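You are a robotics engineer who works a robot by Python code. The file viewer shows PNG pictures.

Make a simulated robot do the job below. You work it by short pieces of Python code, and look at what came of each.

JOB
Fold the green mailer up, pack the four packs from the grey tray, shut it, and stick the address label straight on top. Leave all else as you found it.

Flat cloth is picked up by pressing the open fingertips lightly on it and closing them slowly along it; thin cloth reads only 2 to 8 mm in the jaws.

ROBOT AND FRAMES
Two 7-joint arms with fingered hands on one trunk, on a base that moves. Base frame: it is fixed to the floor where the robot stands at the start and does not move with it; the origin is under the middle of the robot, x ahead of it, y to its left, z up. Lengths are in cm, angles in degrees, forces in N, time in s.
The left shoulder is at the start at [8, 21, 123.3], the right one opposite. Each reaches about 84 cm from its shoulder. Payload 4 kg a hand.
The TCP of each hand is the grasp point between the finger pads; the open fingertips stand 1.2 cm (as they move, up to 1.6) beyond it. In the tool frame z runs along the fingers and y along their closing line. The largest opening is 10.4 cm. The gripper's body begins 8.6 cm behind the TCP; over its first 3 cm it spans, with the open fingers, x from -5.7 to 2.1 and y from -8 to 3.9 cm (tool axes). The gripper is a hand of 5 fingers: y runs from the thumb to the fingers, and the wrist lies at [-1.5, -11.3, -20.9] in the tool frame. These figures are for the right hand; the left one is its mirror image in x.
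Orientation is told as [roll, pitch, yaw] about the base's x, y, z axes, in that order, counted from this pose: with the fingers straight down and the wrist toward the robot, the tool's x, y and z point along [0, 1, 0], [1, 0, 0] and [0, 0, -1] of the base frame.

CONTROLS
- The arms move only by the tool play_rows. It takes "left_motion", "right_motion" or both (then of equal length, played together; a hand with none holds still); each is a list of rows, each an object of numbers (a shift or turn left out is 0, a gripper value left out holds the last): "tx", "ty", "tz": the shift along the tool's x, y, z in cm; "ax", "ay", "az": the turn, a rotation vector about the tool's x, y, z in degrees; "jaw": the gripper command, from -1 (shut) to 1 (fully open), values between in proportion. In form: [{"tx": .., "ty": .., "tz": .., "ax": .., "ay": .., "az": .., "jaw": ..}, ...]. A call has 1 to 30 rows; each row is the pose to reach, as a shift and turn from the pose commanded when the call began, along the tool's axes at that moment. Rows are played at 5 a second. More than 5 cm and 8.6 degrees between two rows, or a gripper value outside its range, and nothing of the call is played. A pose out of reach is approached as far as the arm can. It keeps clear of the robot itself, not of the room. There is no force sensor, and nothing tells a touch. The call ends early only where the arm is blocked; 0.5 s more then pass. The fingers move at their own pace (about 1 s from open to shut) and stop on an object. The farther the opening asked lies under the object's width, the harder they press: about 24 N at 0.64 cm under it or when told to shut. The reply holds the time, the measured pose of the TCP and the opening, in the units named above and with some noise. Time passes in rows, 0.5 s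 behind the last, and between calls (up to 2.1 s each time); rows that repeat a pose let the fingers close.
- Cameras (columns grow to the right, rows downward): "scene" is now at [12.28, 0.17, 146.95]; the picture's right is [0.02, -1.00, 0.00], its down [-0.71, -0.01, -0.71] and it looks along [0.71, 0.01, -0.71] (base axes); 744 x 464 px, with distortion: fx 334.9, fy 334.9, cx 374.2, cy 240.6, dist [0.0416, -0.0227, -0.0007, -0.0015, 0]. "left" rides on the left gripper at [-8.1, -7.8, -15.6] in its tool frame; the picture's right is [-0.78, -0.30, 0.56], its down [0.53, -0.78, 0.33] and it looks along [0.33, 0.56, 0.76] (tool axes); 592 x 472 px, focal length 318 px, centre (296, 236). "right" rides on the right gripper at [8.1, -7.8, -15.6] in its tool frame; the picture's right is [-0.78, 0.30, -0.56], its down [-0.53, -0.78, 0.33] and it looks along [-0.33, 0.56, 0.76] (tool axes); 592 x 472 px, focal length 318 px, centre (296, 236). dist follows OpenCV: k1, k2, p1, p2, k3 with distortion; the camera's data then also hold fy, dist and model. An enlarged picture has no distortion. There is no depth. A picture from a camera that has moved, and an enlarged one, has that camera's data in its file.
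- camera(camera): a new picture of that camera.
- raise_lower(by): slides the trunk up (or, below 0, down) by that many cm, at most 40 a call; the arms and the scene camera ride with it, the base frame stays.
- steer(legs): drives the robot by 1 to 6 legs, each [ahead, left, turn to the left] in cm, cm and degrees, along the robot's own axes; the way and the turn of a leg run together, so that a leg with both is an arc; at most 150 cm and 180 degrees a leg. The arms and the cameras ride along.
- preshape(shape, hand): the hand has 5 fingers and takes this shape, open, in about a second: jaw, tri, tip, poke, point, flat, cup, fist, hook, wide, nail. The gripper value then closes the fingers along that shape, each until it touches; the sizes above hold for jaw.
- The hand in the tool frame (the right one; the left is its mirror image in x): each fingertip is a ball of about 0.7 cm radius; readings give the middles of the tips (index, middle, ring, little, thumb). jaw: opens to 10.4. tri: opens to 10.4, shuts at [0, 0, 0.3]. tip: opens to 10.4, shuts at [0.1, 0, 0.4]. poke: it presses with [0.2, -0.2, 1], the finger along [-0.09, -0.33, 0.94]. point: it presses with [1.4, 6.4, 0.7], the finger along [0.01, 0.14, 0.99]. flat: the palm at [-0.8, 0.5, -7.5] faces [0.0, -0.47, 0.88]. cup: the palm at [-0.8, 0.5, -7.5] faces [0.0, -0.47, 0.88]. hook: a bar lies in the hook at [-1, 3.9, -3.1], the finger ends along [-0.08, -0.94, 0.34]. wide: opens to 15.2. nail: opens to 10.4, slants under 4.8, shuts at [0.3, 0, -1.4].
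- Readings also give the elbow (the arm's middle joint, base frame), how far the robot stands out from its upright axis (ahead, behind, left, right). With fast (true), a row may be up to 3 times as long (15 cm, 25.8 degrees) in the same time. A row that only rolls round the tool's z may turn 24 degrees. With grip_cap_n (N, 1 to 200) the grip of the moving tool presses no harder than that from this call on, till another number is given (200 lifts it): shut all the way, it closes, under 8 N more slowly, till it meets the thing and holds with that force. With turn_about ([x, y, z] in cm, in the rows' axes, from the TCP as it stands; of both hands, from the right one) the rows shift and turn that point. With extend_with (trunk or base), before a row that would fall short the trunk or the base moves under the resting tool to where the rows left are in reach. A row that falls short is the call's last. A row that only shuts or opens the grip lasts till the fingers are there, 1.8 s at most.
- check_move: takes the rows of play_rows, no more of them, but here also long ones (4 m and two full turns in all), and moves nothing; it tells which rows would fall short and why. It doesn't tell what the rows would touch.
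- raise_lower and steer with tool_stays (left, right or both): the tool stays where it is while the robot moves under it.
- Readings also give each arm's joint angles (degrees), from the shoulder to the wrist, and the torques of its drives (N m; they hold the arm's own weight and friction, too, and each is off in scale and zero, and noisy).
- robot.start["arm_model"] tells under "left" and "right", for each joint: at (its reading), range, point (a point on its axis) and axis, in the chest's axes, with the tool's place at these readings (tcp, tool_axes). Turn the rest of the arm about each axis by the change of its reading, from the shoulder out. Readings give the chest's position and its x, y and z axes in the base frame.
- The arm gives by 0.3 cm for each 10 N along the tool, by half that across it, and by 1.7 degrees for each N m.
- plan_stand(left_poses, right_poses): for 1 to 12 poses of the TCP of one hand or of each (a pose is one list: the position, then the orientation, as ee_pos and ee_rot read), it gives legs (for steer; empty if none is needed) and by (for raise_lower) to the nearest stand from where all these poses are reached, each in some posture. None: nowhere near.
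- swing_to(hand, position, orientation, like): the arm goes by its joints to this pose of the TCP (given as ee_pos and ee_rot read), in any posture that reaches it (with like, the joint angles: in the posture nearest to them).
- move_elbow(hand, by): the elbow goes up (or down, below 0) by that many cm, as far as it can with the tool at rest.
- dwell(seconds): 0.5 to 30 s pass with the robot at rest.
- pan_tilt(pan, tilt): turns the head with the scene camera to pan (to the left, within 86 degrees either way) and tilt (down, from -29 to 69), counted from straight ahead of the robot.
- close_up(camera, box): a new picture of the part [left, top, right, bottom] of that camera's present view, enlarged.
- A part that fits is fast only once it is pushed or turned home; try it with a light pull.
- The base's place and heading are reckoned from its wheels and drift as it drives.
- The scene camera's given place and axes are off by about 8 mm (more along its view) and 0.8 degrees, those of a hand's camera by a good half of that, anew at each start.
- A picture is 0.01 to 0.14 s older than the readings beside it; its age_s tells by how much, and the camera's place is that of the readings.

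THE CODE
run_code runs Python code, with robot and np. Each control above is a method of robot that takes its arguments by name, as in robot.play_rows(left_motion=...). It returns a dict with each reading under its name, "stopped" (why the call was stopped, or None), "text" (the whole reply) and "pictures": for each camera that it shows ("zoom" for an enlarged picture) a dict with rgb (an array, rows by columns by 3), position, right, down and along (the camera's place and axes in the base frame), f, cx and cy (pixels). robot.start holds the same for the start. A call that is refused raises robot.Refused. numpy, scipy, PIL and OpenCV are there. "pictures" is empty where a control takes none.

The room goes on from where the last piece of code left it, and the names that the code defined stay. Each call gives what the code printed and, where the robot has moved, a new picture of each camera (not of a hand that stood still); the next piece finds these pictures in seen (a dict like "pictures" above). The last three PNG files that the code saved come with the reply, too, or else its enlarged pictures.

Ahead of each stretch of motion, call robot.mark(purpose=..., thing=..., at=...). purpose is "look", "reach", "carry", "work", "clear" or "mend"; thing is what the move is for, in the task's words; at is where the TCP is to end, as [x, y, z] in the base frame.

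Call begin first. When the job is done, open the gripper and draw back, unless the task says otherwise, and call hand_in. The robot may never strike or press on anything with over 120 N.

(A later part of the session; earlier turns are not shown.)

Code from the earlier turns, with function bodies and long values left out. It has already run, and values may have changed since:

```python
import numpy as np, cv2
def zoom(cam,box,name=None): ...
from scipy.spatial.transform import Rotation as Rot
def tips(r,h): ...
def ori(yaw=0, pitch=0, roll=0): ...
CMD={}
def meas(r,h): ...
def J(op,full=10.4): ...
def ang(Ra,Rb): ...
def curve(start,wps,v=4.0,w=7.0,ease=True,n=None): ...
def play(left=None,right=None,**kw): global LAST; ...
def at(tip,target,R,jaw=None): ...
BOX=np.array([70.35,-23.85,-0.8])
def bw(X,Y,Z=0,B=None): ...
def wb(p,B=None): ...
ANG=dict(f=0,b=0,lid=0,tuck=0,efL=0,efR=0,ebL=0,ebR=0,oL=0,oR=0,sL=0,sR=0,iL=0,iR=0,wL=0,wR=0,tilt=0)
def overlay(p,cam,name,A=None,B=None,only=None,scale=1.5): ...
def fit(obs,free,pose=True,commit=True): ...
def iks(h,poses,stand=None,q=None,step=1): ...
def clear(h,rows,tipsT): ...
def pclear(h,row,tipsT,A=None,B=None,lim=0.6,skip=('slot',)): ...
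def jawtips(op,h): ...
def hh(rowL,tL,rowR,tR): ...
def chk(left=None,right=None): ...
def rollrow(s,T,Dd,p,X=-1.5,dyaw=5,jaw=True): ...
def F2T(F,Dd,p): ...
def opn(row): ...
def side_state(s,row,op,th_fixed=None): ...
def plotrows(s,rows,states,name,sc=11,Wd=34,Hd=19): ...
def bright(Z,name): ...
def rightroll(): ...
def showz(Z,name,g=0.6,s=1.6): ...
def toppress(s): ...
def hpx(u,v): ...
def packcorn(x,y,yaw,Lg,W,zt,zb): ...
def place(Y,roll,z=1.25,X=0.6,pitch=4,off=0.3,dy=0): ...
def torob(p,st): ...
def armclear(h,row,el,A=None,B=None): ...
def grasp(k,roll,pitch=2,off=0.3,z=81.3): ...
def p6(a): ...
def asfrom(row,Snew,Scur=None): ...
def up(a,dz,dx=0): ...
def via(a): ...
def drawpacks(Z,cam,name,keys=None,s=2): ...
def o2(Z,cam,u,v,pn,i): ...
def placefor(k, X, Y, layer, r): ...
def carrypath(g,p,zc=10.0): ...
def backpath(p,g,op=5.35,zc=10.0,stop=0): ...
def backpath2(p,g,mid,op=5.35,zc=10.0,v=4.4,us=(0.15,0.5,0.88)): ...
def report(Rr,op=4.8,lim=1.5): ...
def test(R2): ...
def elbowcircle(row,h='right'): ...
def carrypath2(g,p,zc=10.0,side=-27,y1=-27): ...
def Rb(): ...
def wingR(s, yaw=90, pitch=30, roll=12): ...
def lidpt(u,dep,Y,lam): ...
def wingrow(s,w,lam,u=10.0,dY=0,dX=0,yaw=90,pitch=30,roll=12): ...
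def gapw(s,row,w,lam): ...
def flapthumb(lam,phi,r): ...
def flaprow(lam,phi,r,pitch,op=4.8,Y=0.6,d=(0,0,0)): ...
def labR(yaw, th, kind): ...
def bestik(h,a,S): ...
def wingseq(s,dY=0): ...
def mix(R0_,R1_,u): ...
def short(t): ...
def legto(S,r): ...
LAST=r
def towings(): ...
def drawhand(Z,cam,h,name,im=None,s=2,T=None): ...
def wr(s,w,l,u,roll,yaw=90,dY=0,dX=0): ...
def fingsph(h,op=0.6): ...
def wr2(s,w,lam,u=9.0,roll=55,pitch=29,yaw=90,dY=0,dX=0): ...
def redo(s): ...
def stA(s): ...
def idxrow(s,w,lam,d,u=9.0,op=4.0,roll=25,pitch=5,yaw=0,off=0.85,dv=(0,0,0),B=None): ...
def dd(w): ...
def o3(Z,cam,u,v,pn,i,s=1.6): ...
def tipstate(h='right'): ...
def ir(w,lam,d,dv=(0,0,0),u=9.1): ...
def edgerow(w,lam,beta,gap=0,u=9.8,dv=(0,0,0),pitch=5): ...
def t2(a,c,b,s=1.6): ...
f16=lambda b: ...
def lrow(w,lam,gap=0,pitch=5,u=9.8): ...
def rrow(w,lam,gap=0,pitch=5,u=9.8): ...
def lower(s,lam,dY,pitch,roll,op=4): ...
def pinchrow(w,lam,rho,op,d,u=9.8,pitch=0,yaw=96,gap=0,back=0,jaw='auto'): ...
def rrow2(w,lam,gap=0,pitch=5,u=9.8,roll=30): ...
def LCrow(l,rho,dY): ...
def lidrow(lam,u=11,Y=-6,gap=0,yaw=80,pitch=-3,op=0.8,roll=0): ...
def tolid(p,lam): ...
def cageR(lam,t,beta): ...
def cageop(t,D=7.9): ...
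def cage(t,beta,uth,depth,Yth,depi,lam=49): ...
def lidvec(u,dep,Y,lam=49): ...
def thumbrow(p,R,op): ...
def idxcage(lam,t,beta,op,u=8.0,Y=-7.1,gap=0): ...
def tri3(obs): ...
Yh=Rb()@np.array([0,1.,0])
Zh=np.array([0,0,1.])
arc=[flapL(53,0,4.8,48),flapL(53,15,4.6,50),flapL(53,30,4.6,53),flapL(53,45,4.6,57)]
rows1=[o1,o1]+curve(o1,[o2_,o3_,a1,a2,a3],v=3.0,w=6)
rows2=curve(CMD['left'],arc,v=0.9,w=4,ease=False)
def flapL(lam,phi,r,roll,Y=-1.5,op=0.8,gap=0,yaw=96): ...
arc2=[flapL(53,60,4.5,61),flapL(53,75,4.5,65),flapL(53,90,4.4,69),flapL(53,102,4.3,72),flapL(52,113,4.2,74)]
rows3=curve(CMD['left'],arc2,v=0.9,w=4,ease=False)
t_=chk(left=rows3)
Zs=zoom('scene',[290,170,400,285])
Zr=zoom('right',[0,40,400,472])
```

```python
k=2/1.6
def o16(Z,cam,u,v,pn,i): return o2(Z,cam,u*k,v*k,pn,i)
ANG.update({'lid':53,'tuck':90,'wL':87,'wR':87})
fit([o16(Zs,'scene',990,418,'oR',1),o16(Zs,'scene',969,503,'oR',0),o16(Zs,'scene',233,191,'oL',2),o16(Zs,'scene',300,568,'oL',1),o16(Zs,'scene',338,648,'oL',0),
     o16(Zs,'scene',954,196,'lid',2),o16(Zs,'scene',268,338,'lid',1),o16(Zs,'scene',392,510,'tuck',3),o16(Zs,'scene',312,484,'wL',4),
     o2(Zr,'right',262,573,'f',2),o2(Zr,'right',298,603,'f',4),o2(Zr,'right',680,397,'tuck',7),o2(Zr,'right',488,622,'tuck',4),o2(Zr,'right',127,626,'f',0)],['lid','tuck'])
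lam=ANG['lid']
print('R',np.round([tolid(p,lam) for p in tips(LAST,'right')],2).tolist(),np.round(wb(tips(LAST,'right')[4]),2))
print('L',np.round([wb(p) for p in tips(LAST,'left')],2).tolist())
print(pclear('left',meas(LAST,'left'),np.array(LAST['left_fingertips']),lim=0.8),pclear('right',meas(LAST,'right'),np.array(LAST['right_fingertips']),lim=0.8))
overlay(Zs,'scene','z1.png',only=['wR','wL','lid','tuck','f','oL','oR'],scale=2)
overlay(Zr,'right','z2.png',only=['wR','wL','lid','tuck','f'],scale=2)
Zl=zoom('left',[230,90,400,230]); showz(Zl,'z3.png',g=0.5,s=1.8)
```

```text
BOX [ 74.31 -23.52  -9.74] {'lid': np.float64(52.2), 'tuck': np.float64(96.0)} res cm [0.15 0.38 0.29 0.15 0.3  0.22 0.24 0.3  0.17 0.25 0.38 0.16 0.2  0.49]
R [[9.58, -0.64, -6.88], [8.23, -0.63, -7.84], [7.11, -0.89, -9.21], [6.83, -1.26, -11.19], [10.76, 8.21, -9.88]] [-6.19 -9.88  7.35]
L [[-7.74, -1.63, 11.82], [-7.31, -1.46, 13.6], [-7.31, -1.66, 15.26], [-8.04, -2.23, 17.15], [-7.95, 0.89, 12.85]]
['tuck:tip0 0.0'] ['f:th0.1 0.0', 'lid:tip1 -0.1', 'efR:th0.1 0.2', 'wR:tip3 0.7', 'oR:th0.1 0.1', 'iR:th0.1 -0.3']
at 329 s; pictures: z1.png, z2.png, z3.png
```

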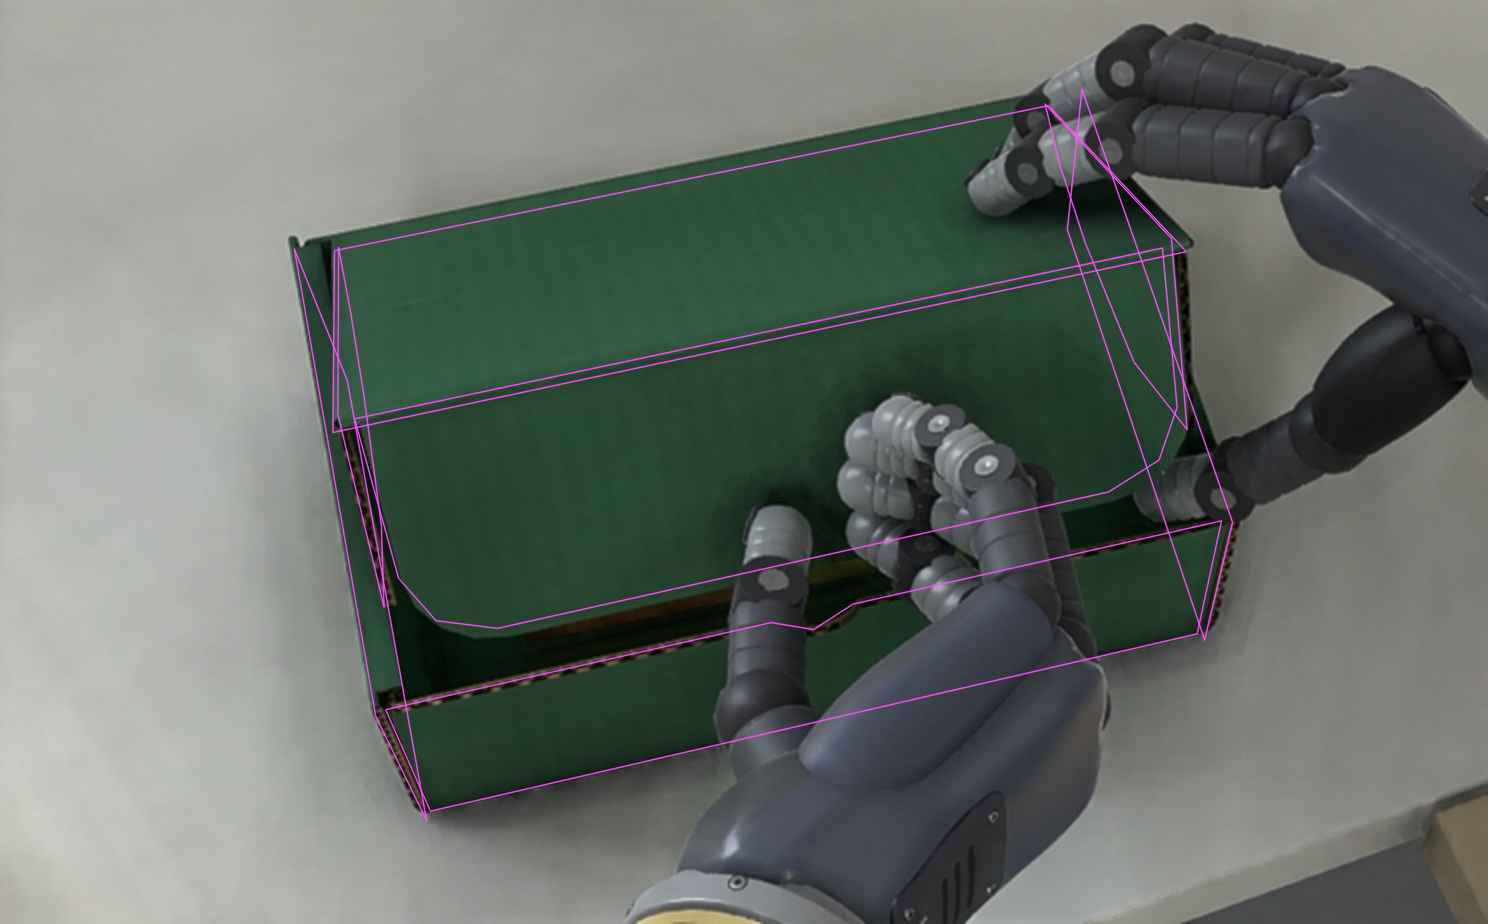

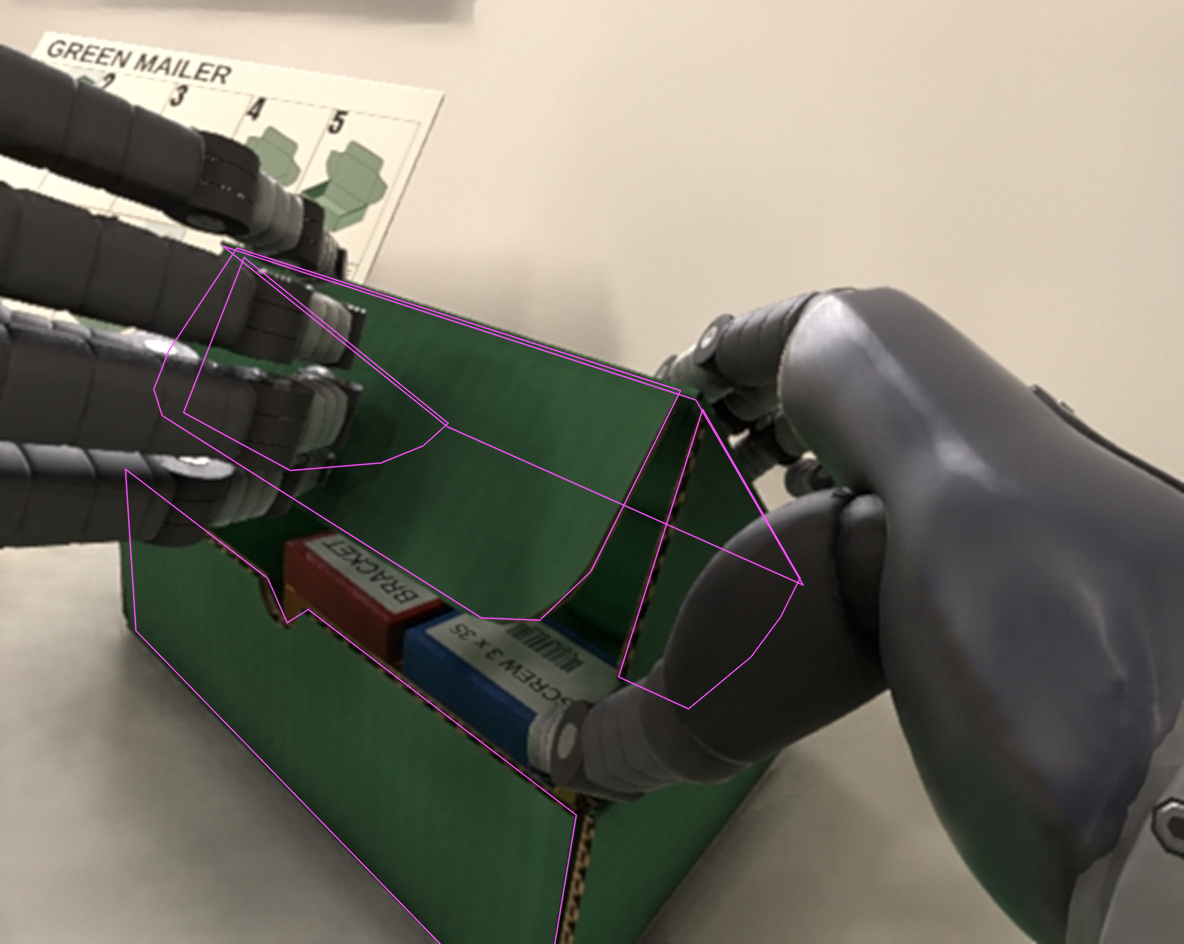

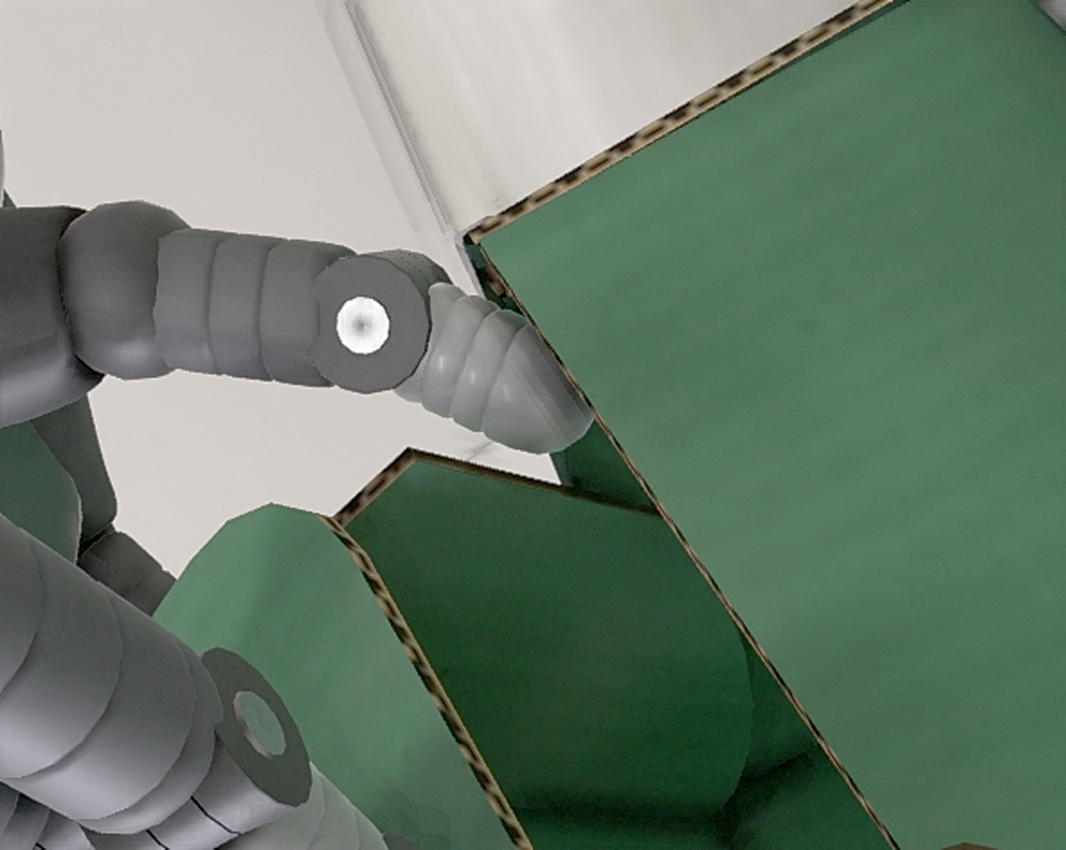

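```python
lam=52.2;Anow={'lid':52.2,'tuck':96,'wL':87,'wR':87}
pR,RR=CMD['right'];Tn=jawtips(7.75,'right')
pidx=pR+RR@Tn[0];print('idx cmd',tolid(pidx,lam))
l=np.radians(lam);nW=Rb()@np.array([np.cos(l),0,np.sin(l)])
ax=np.cross(RR[:,2],-nW);ax/=np.linalg.norm(ax)
def tiltR(d): return Rot.from_rotvec(ax*np.radians(d)).as_matrix()@RR
R2=ori(BOX[2]+76,30)
print('turn',ang(RR,R2),ang(tiltR(24),R2))
def idxR(p,R,op): return at(jawtips(op,'right')[0],p,R,J(op))
def lidR(lam,u=6,Y=-2.6,gap=0,R=None,op=10.4): return idxR(bw(*lidpt(u,-0.72-gap,Y,lam))+[0.08,0.22,0.1],R2 if R is None else R,op)
e1=idxR(pidx+0.35*Zh+0.1*nW,tiltR(6),7.75)
e2=idxR(pidx+0.45*nW+0.2*Zh,tiltR(24),7.75)
e3=idxR(bw(*lidpt(8.3,-1.6,-5.6,lam)),mix(tiltR(24),R2,0.5),10.4)
e4=lidR(lam,gap=0.35)
rowsR=curve(CMD['right'],[e1,e2,e3,e4],v=1.6,w=6)
tl=np.array(LAST['left_fingertips']);op=7.75
for r_ in rowsR:
    op=min((r_[2]+1)/2*10.4,op+1.5);T=jawtips(op,'right')
    print(round(op,1),np.round(tolid(r_[0]+r_[1]@T[0],lam),1),np.round(wb(r_[0]+r_[1]@T[4]),1),pclear('right',r_,T,A=Anow,lim=0.6),hh(CMD['left'],tl,r_,T)[0])
later=[lidR(x) for x in (60,70,80,90)]
for x,r_ in zip((60,70,80,90),later):
    T=jawtips(10.4,'right');print(x,np.round(wb(r_[0]+r_[1]@T[4]),1),pclear('right',r_,T,A={**Anow,'lid':x},lim=0.8))
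clear('right',rowsR+later,jawtips(10.4,'right'))
print(chk(right=rowsR+later));iks('right',[e2,e4,later[-1]])
```

```text
idx cmd [ 9.7  -0.75 -6.52]
turn 45.64406930407146 39.64269512549564
7.8 [ 9.8 -0.9 -6.5] [-6.2 -9.8  8.1] ['lid:tip0 0.2', 'wR:th0.1 0.3', 'iR:th0.1 0.5'] 6.8
7.8 [ 9.9 -1.1 -6.5] [ -6.3 -10.2   8.8] ['lid:tip0 0.4', 'wR:th0.0 0.3'] 6.9
7.8 [10.  -1.3 -6.5] [ -6.4 -10.8   9.6] ['wR:th0.0 -0.1'] 7.1
7.8 [10.  -1.5 -6.5] [ -6.3 -11.3  10.3] ['wR:th0.0 0.3'] 7.2
7.8 [ 9.9 -1.5 -6.5] [ -6.3 -11.9  10.9] [] 7.5
9.2 [ 9.6 -1.9 -6.1] [ -6.6 -12.8  10.7] [] 8.1
10.4 [ 9.3 -2.1 -5.8] [ -6.2 -13.7   9.9] [] 8.4
10.4 [ 8.9 -1.9 -5.8] [ -5.3 -14.2   9.1] [] 8.5
10.4 [ 8.4 -1.7 -5.7] [ -4.2 -14.5   8.3] [] 8.7
10.4 [ 8.  -1.5 -5.3] [ -3.1 -14.6   7.7] [] 8.7
10.4 [ 7.5 -1.4 -4.7] [ -1.8 -14.3   7.2] ['lid:tip0 0.6'] 8.7
10.4 [ 6.9 -1.3 -3.7] [ -0.4 -13.7   6.6] ['lid:tip0 0.5'] 8.7
10.4 [ 6.3 -1.2 -2.8] [  0.8 -13.    6.2] ['lid:tip0 0.4', 'oR:th0.0 0.4'] 8.7
10.4 [ 6.  -1.2 -2.4] [  1.4 -12.6   6. ] ['lid:tip0 0.4', 'ebR:th0.0 0.2', 'oR:th0.0 0.1'] 8.7
60 [  0.6 -12.6   5.1] ['lid:tip0 0.1', 'ebR:th0.0 0.1', 'oR:th0.0 0.1']
70 [  0.1 -12.6   4.2] ['lid:tip0 0.0', 'efR:th0.0 0.5', 'ebR:th0.0 0.2', 'oR:th0.0 0.1']
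80 [ -0.3 -12.6   3.2] ['lid:tip0 0.0', 'efR:th0.0 0.4', 'ebR:th0.0 0.4', 'oR:th0.0 0.1']
90 [ -0.5 -12.6   2.2] ['lid:tip1 0.0', 'efR:th0.0 0.3', 'ebR:th0.0 0.5', 'oR:th0.0 0.1']
right {'disp': np.float64(30.5), 'board': np.float64(11.0), 'rack': np.float64(7.8)} lowest 1.48
every row is in reach
[ 70.05 -32.6   92.87] q [ 36.  13. -10.  82.  65. -89. -52.] e 0.0 elb [ 36. -34. 101.] wrist [ 61. -50. 105.]
[ 75.57 -31.54  89.26] q [ 35.  28. -25.  57.  79. -86. -95.] e 0.0 elb [ 41. -40. 103.] wrist [ 69. -51. 102.]
[ 73.69 -31.21  85.46] q [  41.   26.  -33.   54.   82.  -83. -101.] e 0.0 elb [ 39. -40. 103.] wrist [ 67. -50.  98.]
at 329 s; pictures: scene
```

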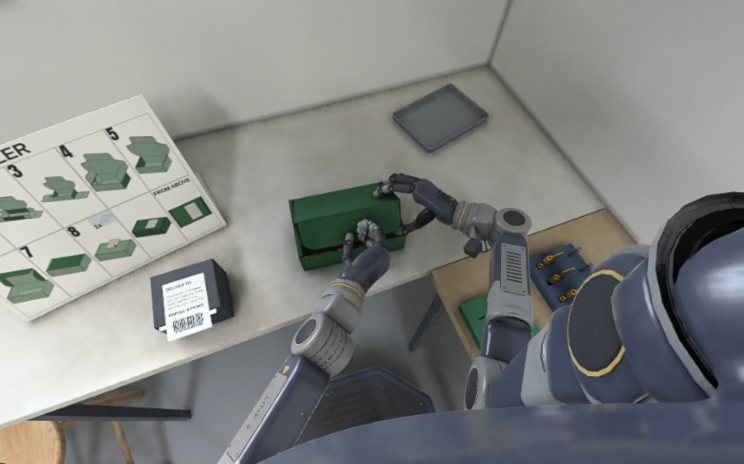

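```python
e1=idxR(pidx+0.2*Zh+0.05*nW,tiltR(7),7.75)
e2=idxR(pidx+0.25*nW+0.05*Zh-0.2*Yh,tiltR(22),7.75)
e3=idxR(bw(*lidpt(8.3,-1.5,-6.0,lam)),mix(tiltR(22),R2,0.5),10.4)
e4=lidR(lam,Y=-3.2,gap=0.15)
rowsR=curve(CMD['right'],[e1,e2,e3,e4],v=1.6,w=6)
op=7.75
for r_ in rowsR:
    op=min((r_[2]+1)/2*10.4,op+1.5);T=jawtips(op,'right');ra=(r_[0]+[-0.1,-0.25,-0.15],r_[1])
    print(round(op,1),np.round(tolid(ra[0]+r_[1]@T[0],lam),1),np.round(wb(ra[0]+r_[1]@T[4]),1),pclear('right',ra,T,A=Anow,lim=0.5))
robot.mark(purpose='reach',thing='lid of the green mailer',at=[float(v) for v in rowsR[-1][0]])
r=play(right=rowsR)
Zs=zoom('scene',[285,165,410,285]); showz(Zs,'z1.png',s=2)
overlay(Zs,'scene','z2.png',only=['wR','wL','lid','tuck','f','oL','oR'],scale=1.6)
```

```text
7.8 [ 9.7 -0.7 -6.8] [ -6.3 -10.    7.9] ['f:th0.1 0.4', 'lid:tip0 -0.1', 'oR:th0.1 0.4', 'iR:th0.0 0.2']
7.8 [ 9.8 -0.8 -6.8] [ -6.4 -10.5   8.5] ['lid:tip0 0.1', 'wR:th0.0 0.5', 'iR:th0.0 0.3']
7.8 [ 9.8 -0.9 -6.8] [ -6.5 -11.2   9.2] ['lid:tip0 0.2', 'wR:th0.0 0.1']
7.8 [ 9.8 -1.  -6.9] [ -6.5 -11.8   9.9] ['lid:tip0 0.3']
9.2 [ 9.4 -1.5 -6.6] [ -6.9 -12.9  10.1] []
10.4 [ 9.2 -1.8 -6.4] [ -6.7 -13.9   9.4] []
10.4 [ 8.9 -1.6 -6.4] [ -5.7 -14.5   8.7] []
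10.4 [ 8.5 -1.5 -6.4] [ -4.6 -15.    8. ] []
10.4 [ 8.1 -1.3 -6.1] [ -3.4 -15.2   7.5] []
10.4 [ 7.6 -1.1 -5.5] [ -2.1 -15.    6.9] ['lid:tip0 0.4']
10.4 [ 6.9 -1.  -4.6] [ -0.7 -14.4   6.3] ['lid:tip0 0.2']
10.4 [ 6.3 -0.9 -3.7] [  0.6 -13.8   5.9] ['lid:tip0 0.1']
10.4 [ 6.  -0.8 -3.2] [  1.2 -13.4   5.7] ['lid:tip0 0.1']
t 332.4 stopped None chest z 130.34
  right [ 75.22 -32.42  89.06] [0.1, -29.9, 66.0] err [-0.13 -0.31 -0.04] 0.2deg w 9.59 elbow [41.48, -37.91, 102.91] q [28.4, 26.8, -10.9, 57.7, 71.7, -90.5, -96.7]
at 333 s; pictures: scene, right, z1.png, z2.png
```

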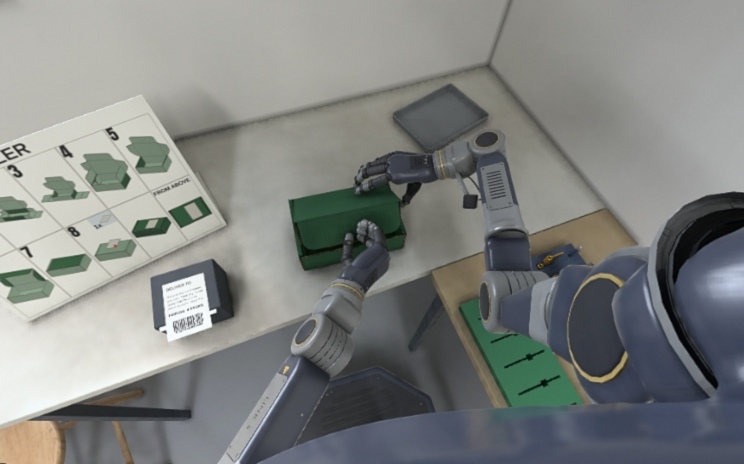

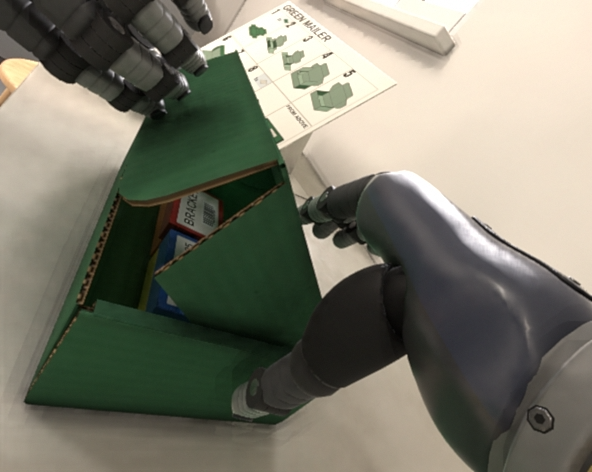

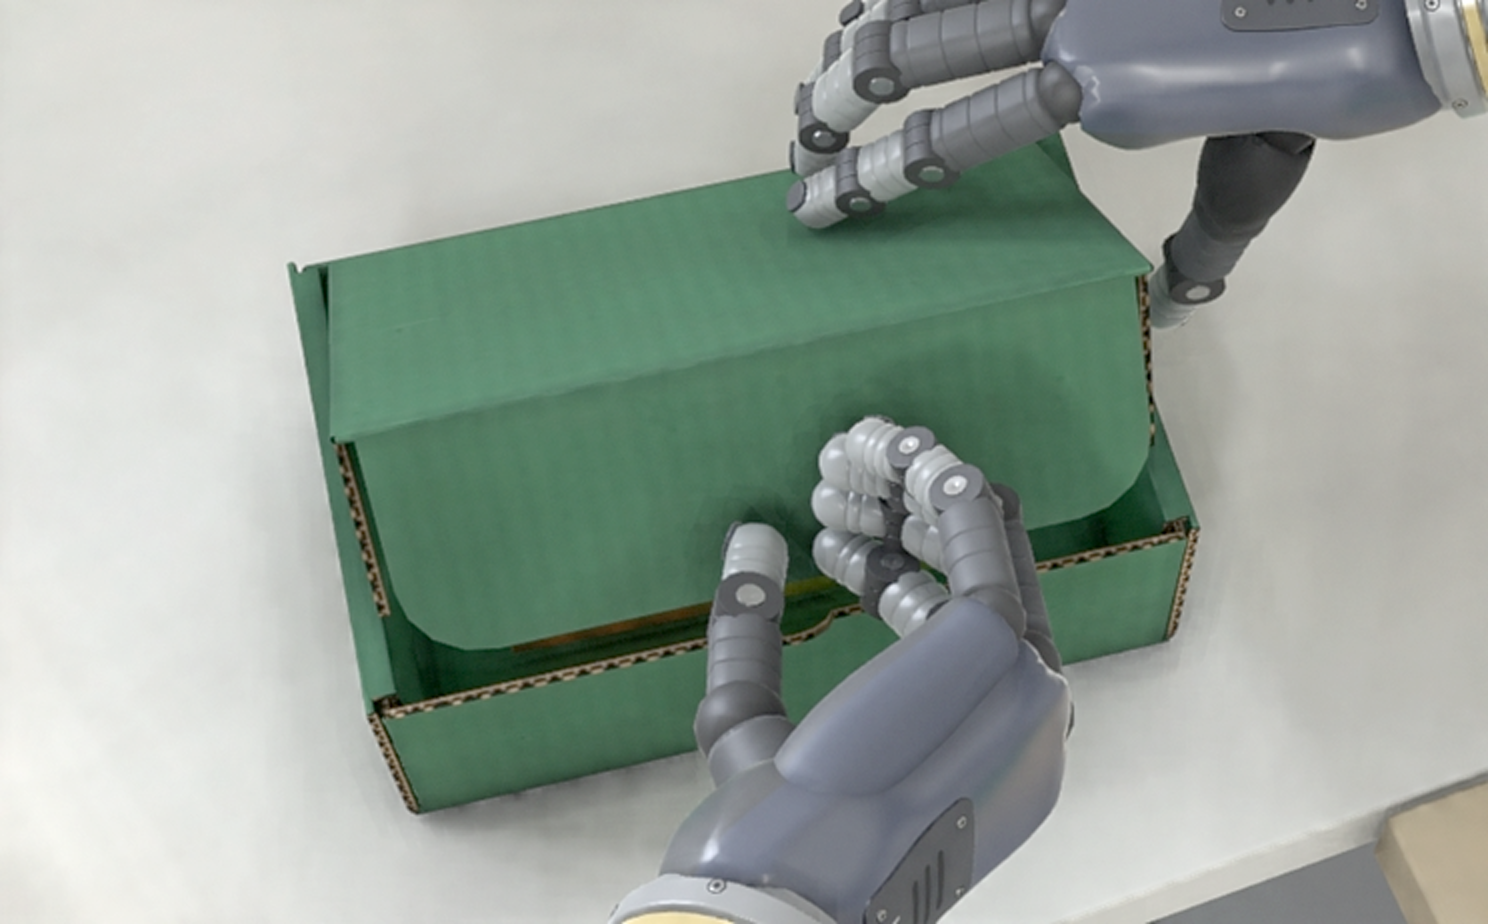

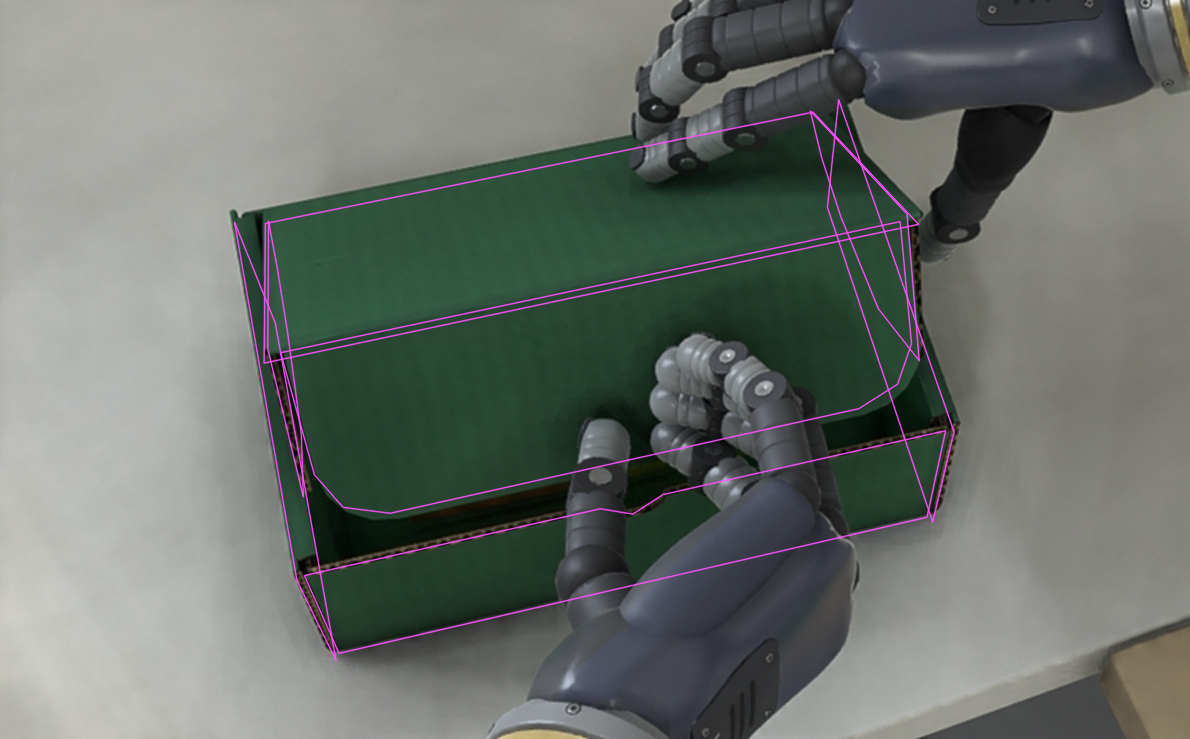

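```python
print(r['right_fingertips']);print(np.round([tolid(p,lam) for p in tips(r,'right')],2).tolist())
Zr=zoom('right',[0,60,380,420]); overlay(Zr,'right','z1.png',only=['wR','lid','tuck','f','oR'],scale=2)
print('L idx',wb(tips(r,'left')[0]))
steps=[(54,103,4.4,80),(56,110,4.4,85),(58,116,4.4,88)]
wl=[flapL(a,b,c,d,Y=-1.6,yaw=92) for a,b,c,d in steps]
for (a,b,c,d),r_ in zip(steps,wl):
    T=jawtips(0.8,'left');ra=(r_[0]+[0,-0.25,0.2],r_[1])
    print(a,b,np.round(wb(ra[0]+ra[1]@T[0]),2),pclear('left',ra,T,A={**Anow,'lid':a,'tuck':b},lim=0.8))
w69=flapL(69,104,3.7,88,Y=-1.6,yaw=92);ra=(w69[0]+[0,-0.25,0.2],w69[1]);print(np.round(wb(ra[0]+ra[1]@T[0]),2),pclear('left',ra,T,A={**Anow,'lid':69,'tuck':104},lim=0.8))
rowsL=curve(CMD['left'],wl,v=0.6,w=3,ease=False);print(len(rowsL),chk(left=rowsL+curve(rowsL[-1],[w69])))
iks('left',wl+[w69]);clear('left',wl+[w69],T)
print('cam',w69[0]+w69[1]@np.array([-8.1,-7.8,-15.6]))
```

```text
[[0.55, 5.86, 0.39], [-1.13, 5.89, 0.37], [-2.75, 5.94, 0.08], [-4.33, 5.56, -1.93], [-0.07, -5.96, 0.16]]
[[6.0, -0.91, -3.37], [4.73, -1.93, -3.76], [3.67, -3.1, -4.26], [3.67, -5.06, -5.94], [4.05, 4.79, -13.56]]
L idx [-7.84 -1.39 12.04]
54 103 [-6.8  -1.64 11.72] ['tuck:tip0 -0.1']
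56 110 [-6.47 -1.64 10.96] ['tuck:tip0 -0.1']
58 116 [-6.16 -1.64 10.32] ['tuck:tip0 -0.1']
[-7.35 -1.64  8.55] ['f:tip0 0.5', 'lid:tip2 0.6', 'tuck:tip0 -0.1']
6 every row is in reach
[ 67.24 -22.6   92.22] q [  7. -17. -42.  90. -51.   4. -46.] e 0.0 elb [ 28.  13. 102.] wrist [49. -8. 98.]
[ 67.5  -22.65  91.44] q [ 22. -21. -49.  85. -50.  16. -57.] e 0.0 elb [ 26.  10. 103.] wrist [49. -8. 95.]
[ 67.78 -22.7   90.77] q [ 27. -22. -51.  81. -46.  22. -64.] e 0.0 elb [ 26.   8. 103.] wrist [49. -8. 93.]
[ 66.6 -22.5  89. ] q [ 28. -23. -50.  78. -44.  26. -68.] e 0.0 elb [ 25.   8. 103.] wrist [48. -8. 92.]
left {'disp': np.float64(15.3), 'board': np.float64(16.2), 'rack': np.float64(30.1)} lowest -0.57
cam [ 52.33 -11.85  81.73]
at 336 s; pictures: scene, z1.png
```

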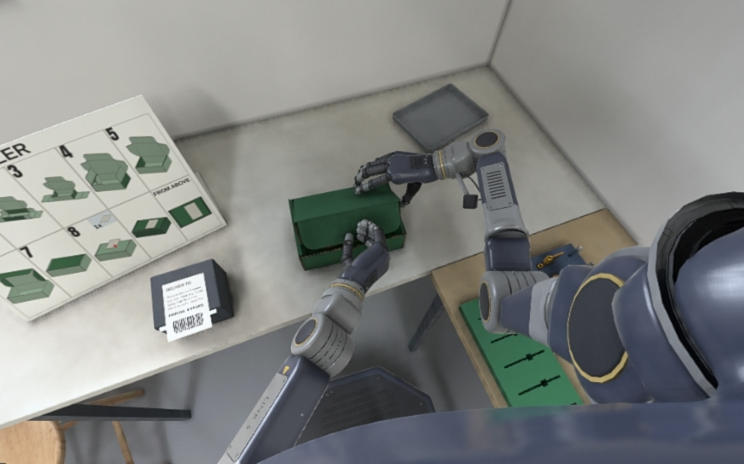

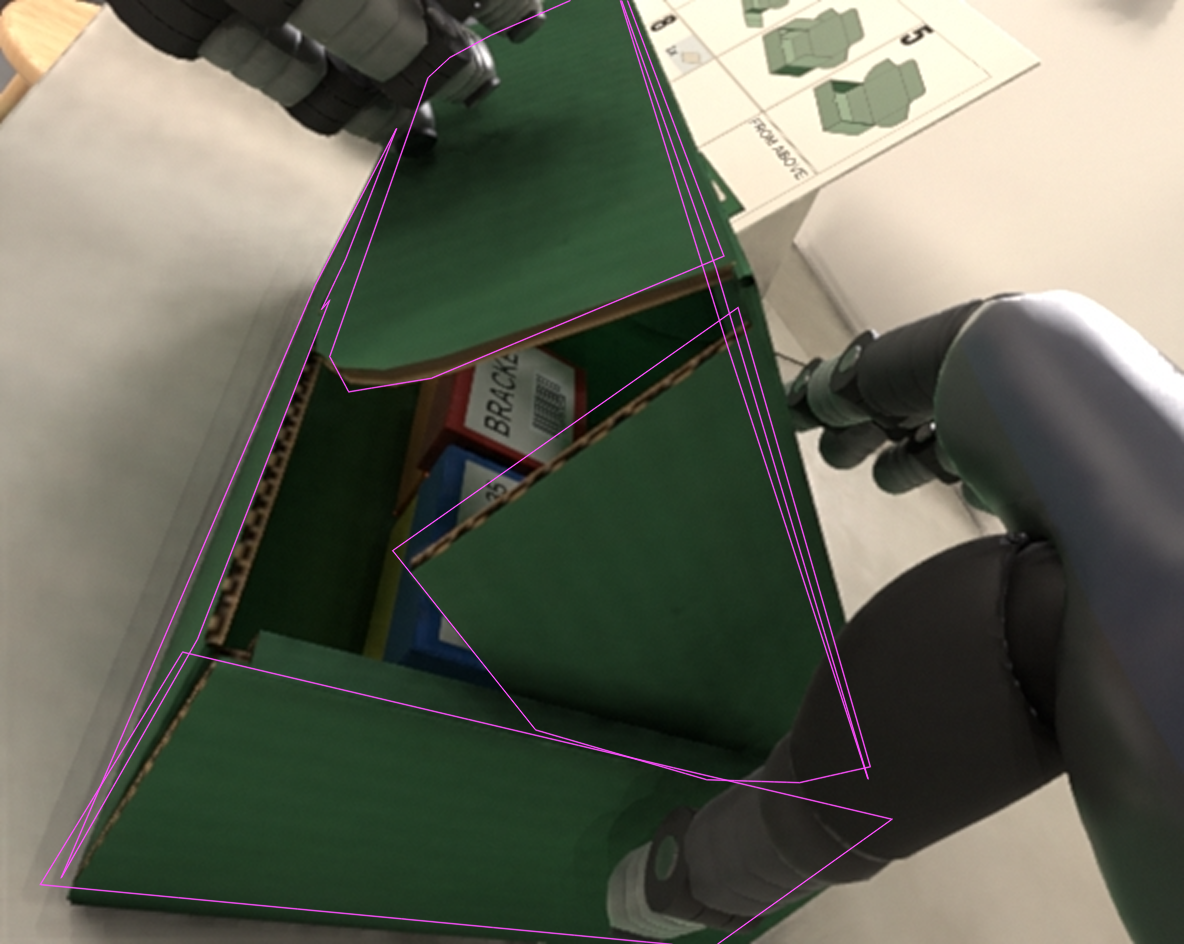

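```python
N=7
lams=np.linspace(52.2,58,N+1)[1:]
rowsL=curve(CMD['left'],wl,ease=False,n=N)
rowsR=[lidR(x,Y=-3.2,gap=-0.1) for x in lams]
robot.mark(purpose='work',thing='lid and tuck flap of the green mailer',at=[float(v) for v in rowsL[-1][0]])
r=play(left=rowsL,right=rowsR)
An={**Anow,'lid':58,'tuck':116}
Zs=zoom('scene',[285,165,410,285]); overlay(Zs,'scene','z2.png',A=An,only=['wR','wL','lid','tuck','f','oL','oR'],scale=2)
Zr=zoom('right',[0,60,380,420]); overlay(Zr,'right','z1.png',A=An,only=['wR','lid','tuck','f','oR'],scale=2)
```

```text
t 339.0 stopped None chest z 130.34
  left [ 67.52 -22.99  90.85] [88.0, 2.0, -100.1] err [-0.26 -0.29  0.08] 0.3deg w 0.75 elbow [25.32, 7.58, 103.21] q [30.0, -23.7, -51.5, 81.4, -51.8, 23.0, -61.3]
  right [ 74.82 -32.35  88.46] [0.2, -30.2, 65.5] err [ 0.01 -0.34  0.02] 0.7deg w 9.59 elbow [41.06, -37.77, 102.41] q [28.8, 25.8, -10.8, 57.9, 71.7, -90.4, -97.4]
at 341 s; pictures: scene, right, left, z2.png, z1.png
```

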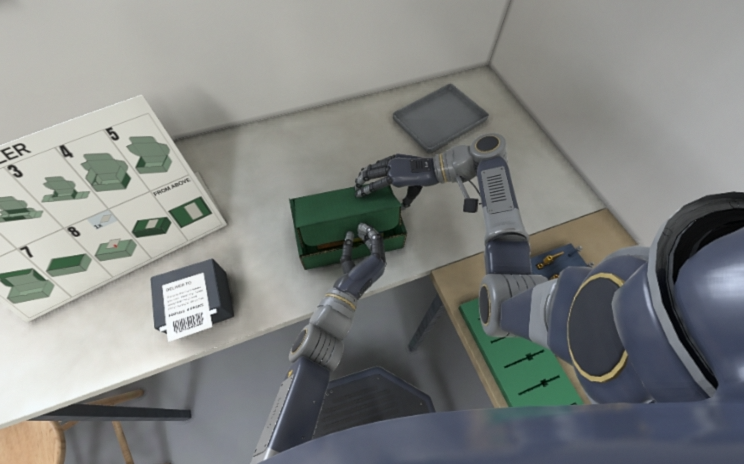

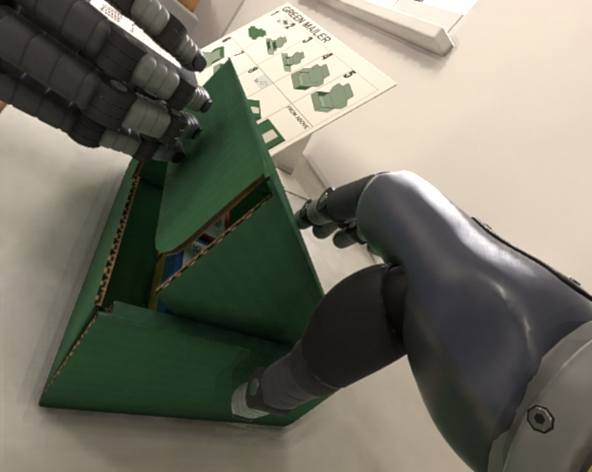

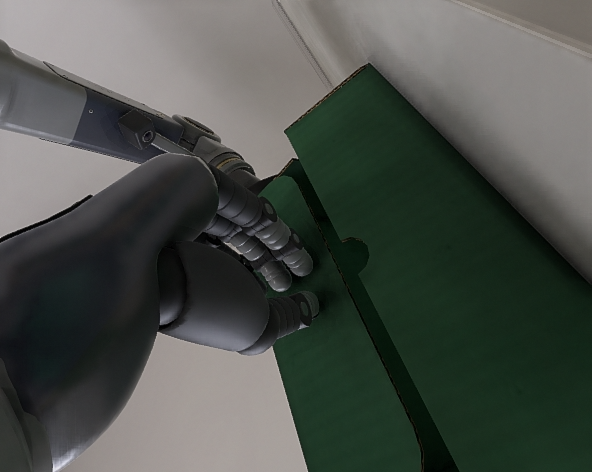

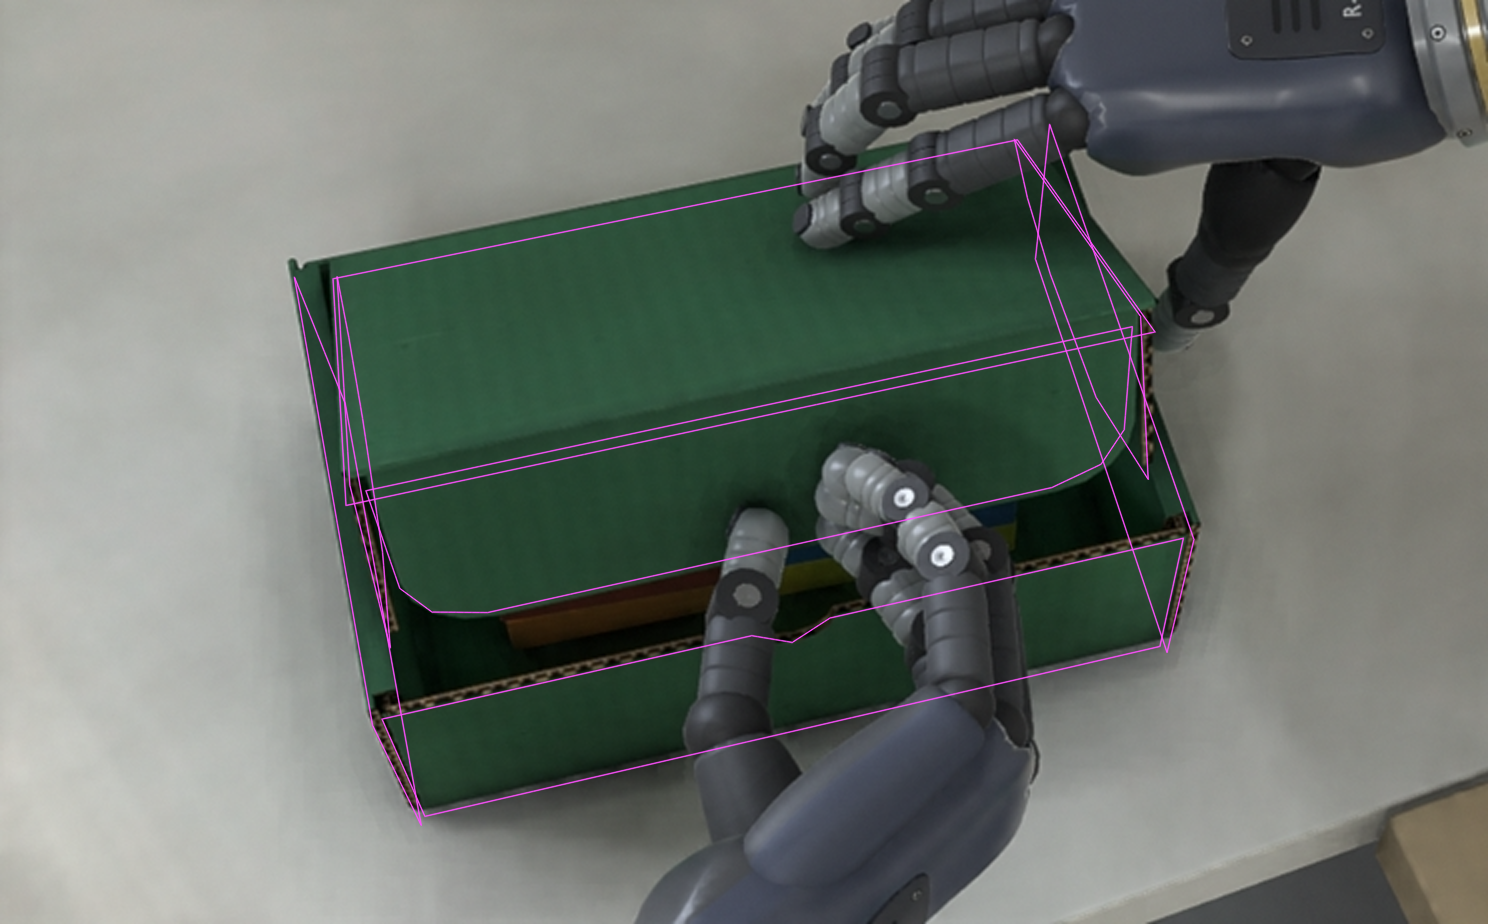

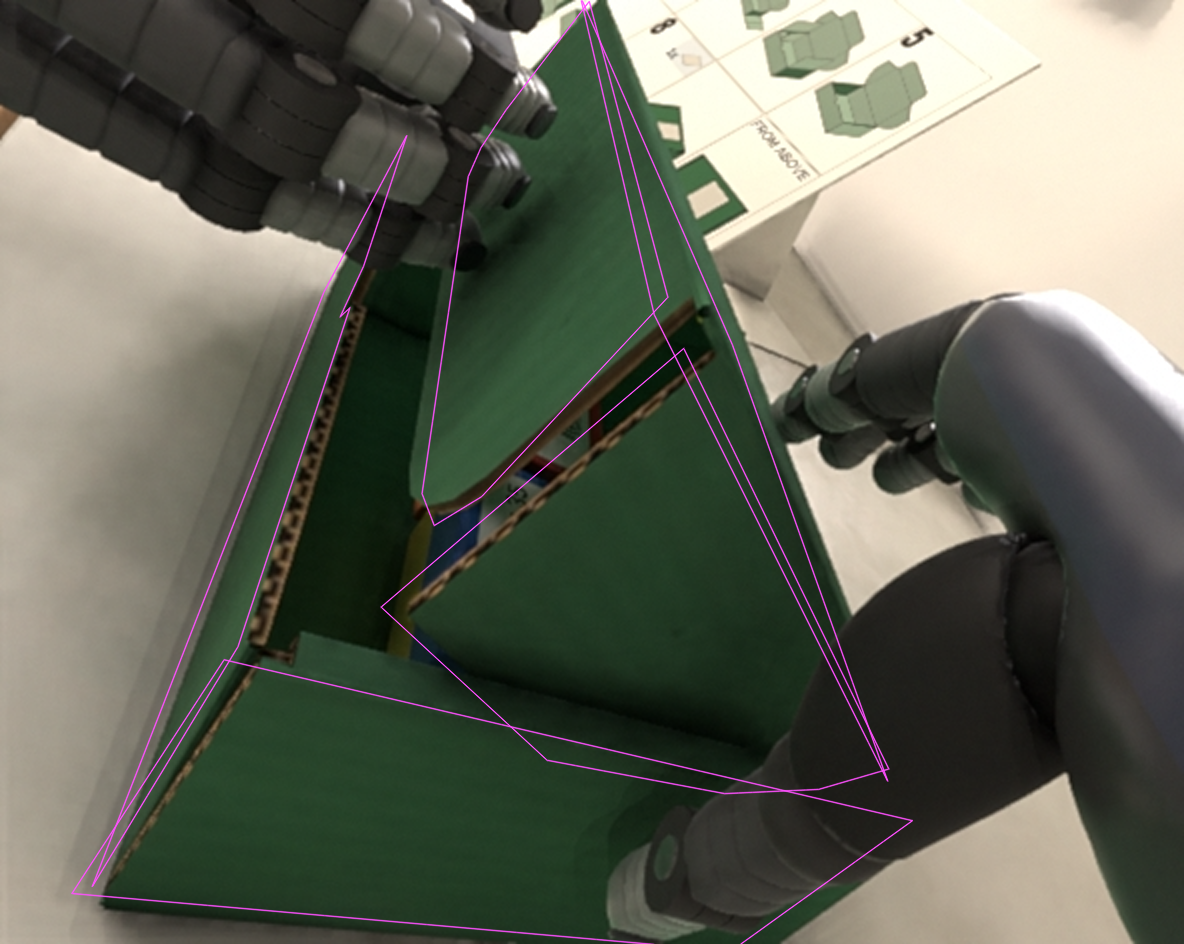

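```python
steps=[(60,115.5,4.4),(62,114.5,4.35),(64,113,4.25),(66,111.5,4.1),(68,109.5,3.8),(70,107.5,3.5),(72,105,3.1)]
rowsL=[flapL(a,b,c,88,Y=-1.6,yaw=92) for a,b,c in steps]
rowsR=[lidR(a,Y=-3.2,gap=-0.2) for a,b,c in steps]
print([np.round(wb(x[0]+x[1]@jawtips(0.8,'left')[0]),1).tolist() for x in rowsL])
r=play(left=rowsL,right=rowsR)
An={**Anow,'lid':72,'tuck':105}
Zs=zoom('scene',[285,165,410,285]); overlay(Zs,'scene','z2.png',A=An,only=['wR','wL','lid','tuck','f','oL','oR'],scale=2)
Zr=zoom('right',[0,60,380,420]); showz(Zr,'z1.png',s=2)
```

```text
[[-6.3, -1.4, 9.7], [-6.5, -1.4, 9.2], [-6.7, -1.4, 8.9], [-6.8, -1.4, 8.6], [-7.0, -1.4, 8.4], [-7.2, -1.4, 8.2], [-7.4, -1.4, 8.2]]
t 344.9 stopped None chest z 130.34
  left [ 66.54 -22.6   88.99] [88.0, 2.0, -100.1] err [-0.1  -0.1   0.18] 0.3deg w 0.75 elbow [24.78, 7.02, 103.9] q [31.5, -25.3, -50.0, 77.9, -50.7, 27.5, -64.9]
  right [ 74.09 -32.06  87.24] [0.1, -30.6, 65.6] err [ 0.06 -0.18  0.15] 0.9deg w 9.59 elbow [40.1, -37.27, 102.04] q [29.2, 24.4, -10.6, 57.2, 71.7, -90.2, -99.5]
at 347 s; pictures: scene, right, left, z2.png, z1.png
```

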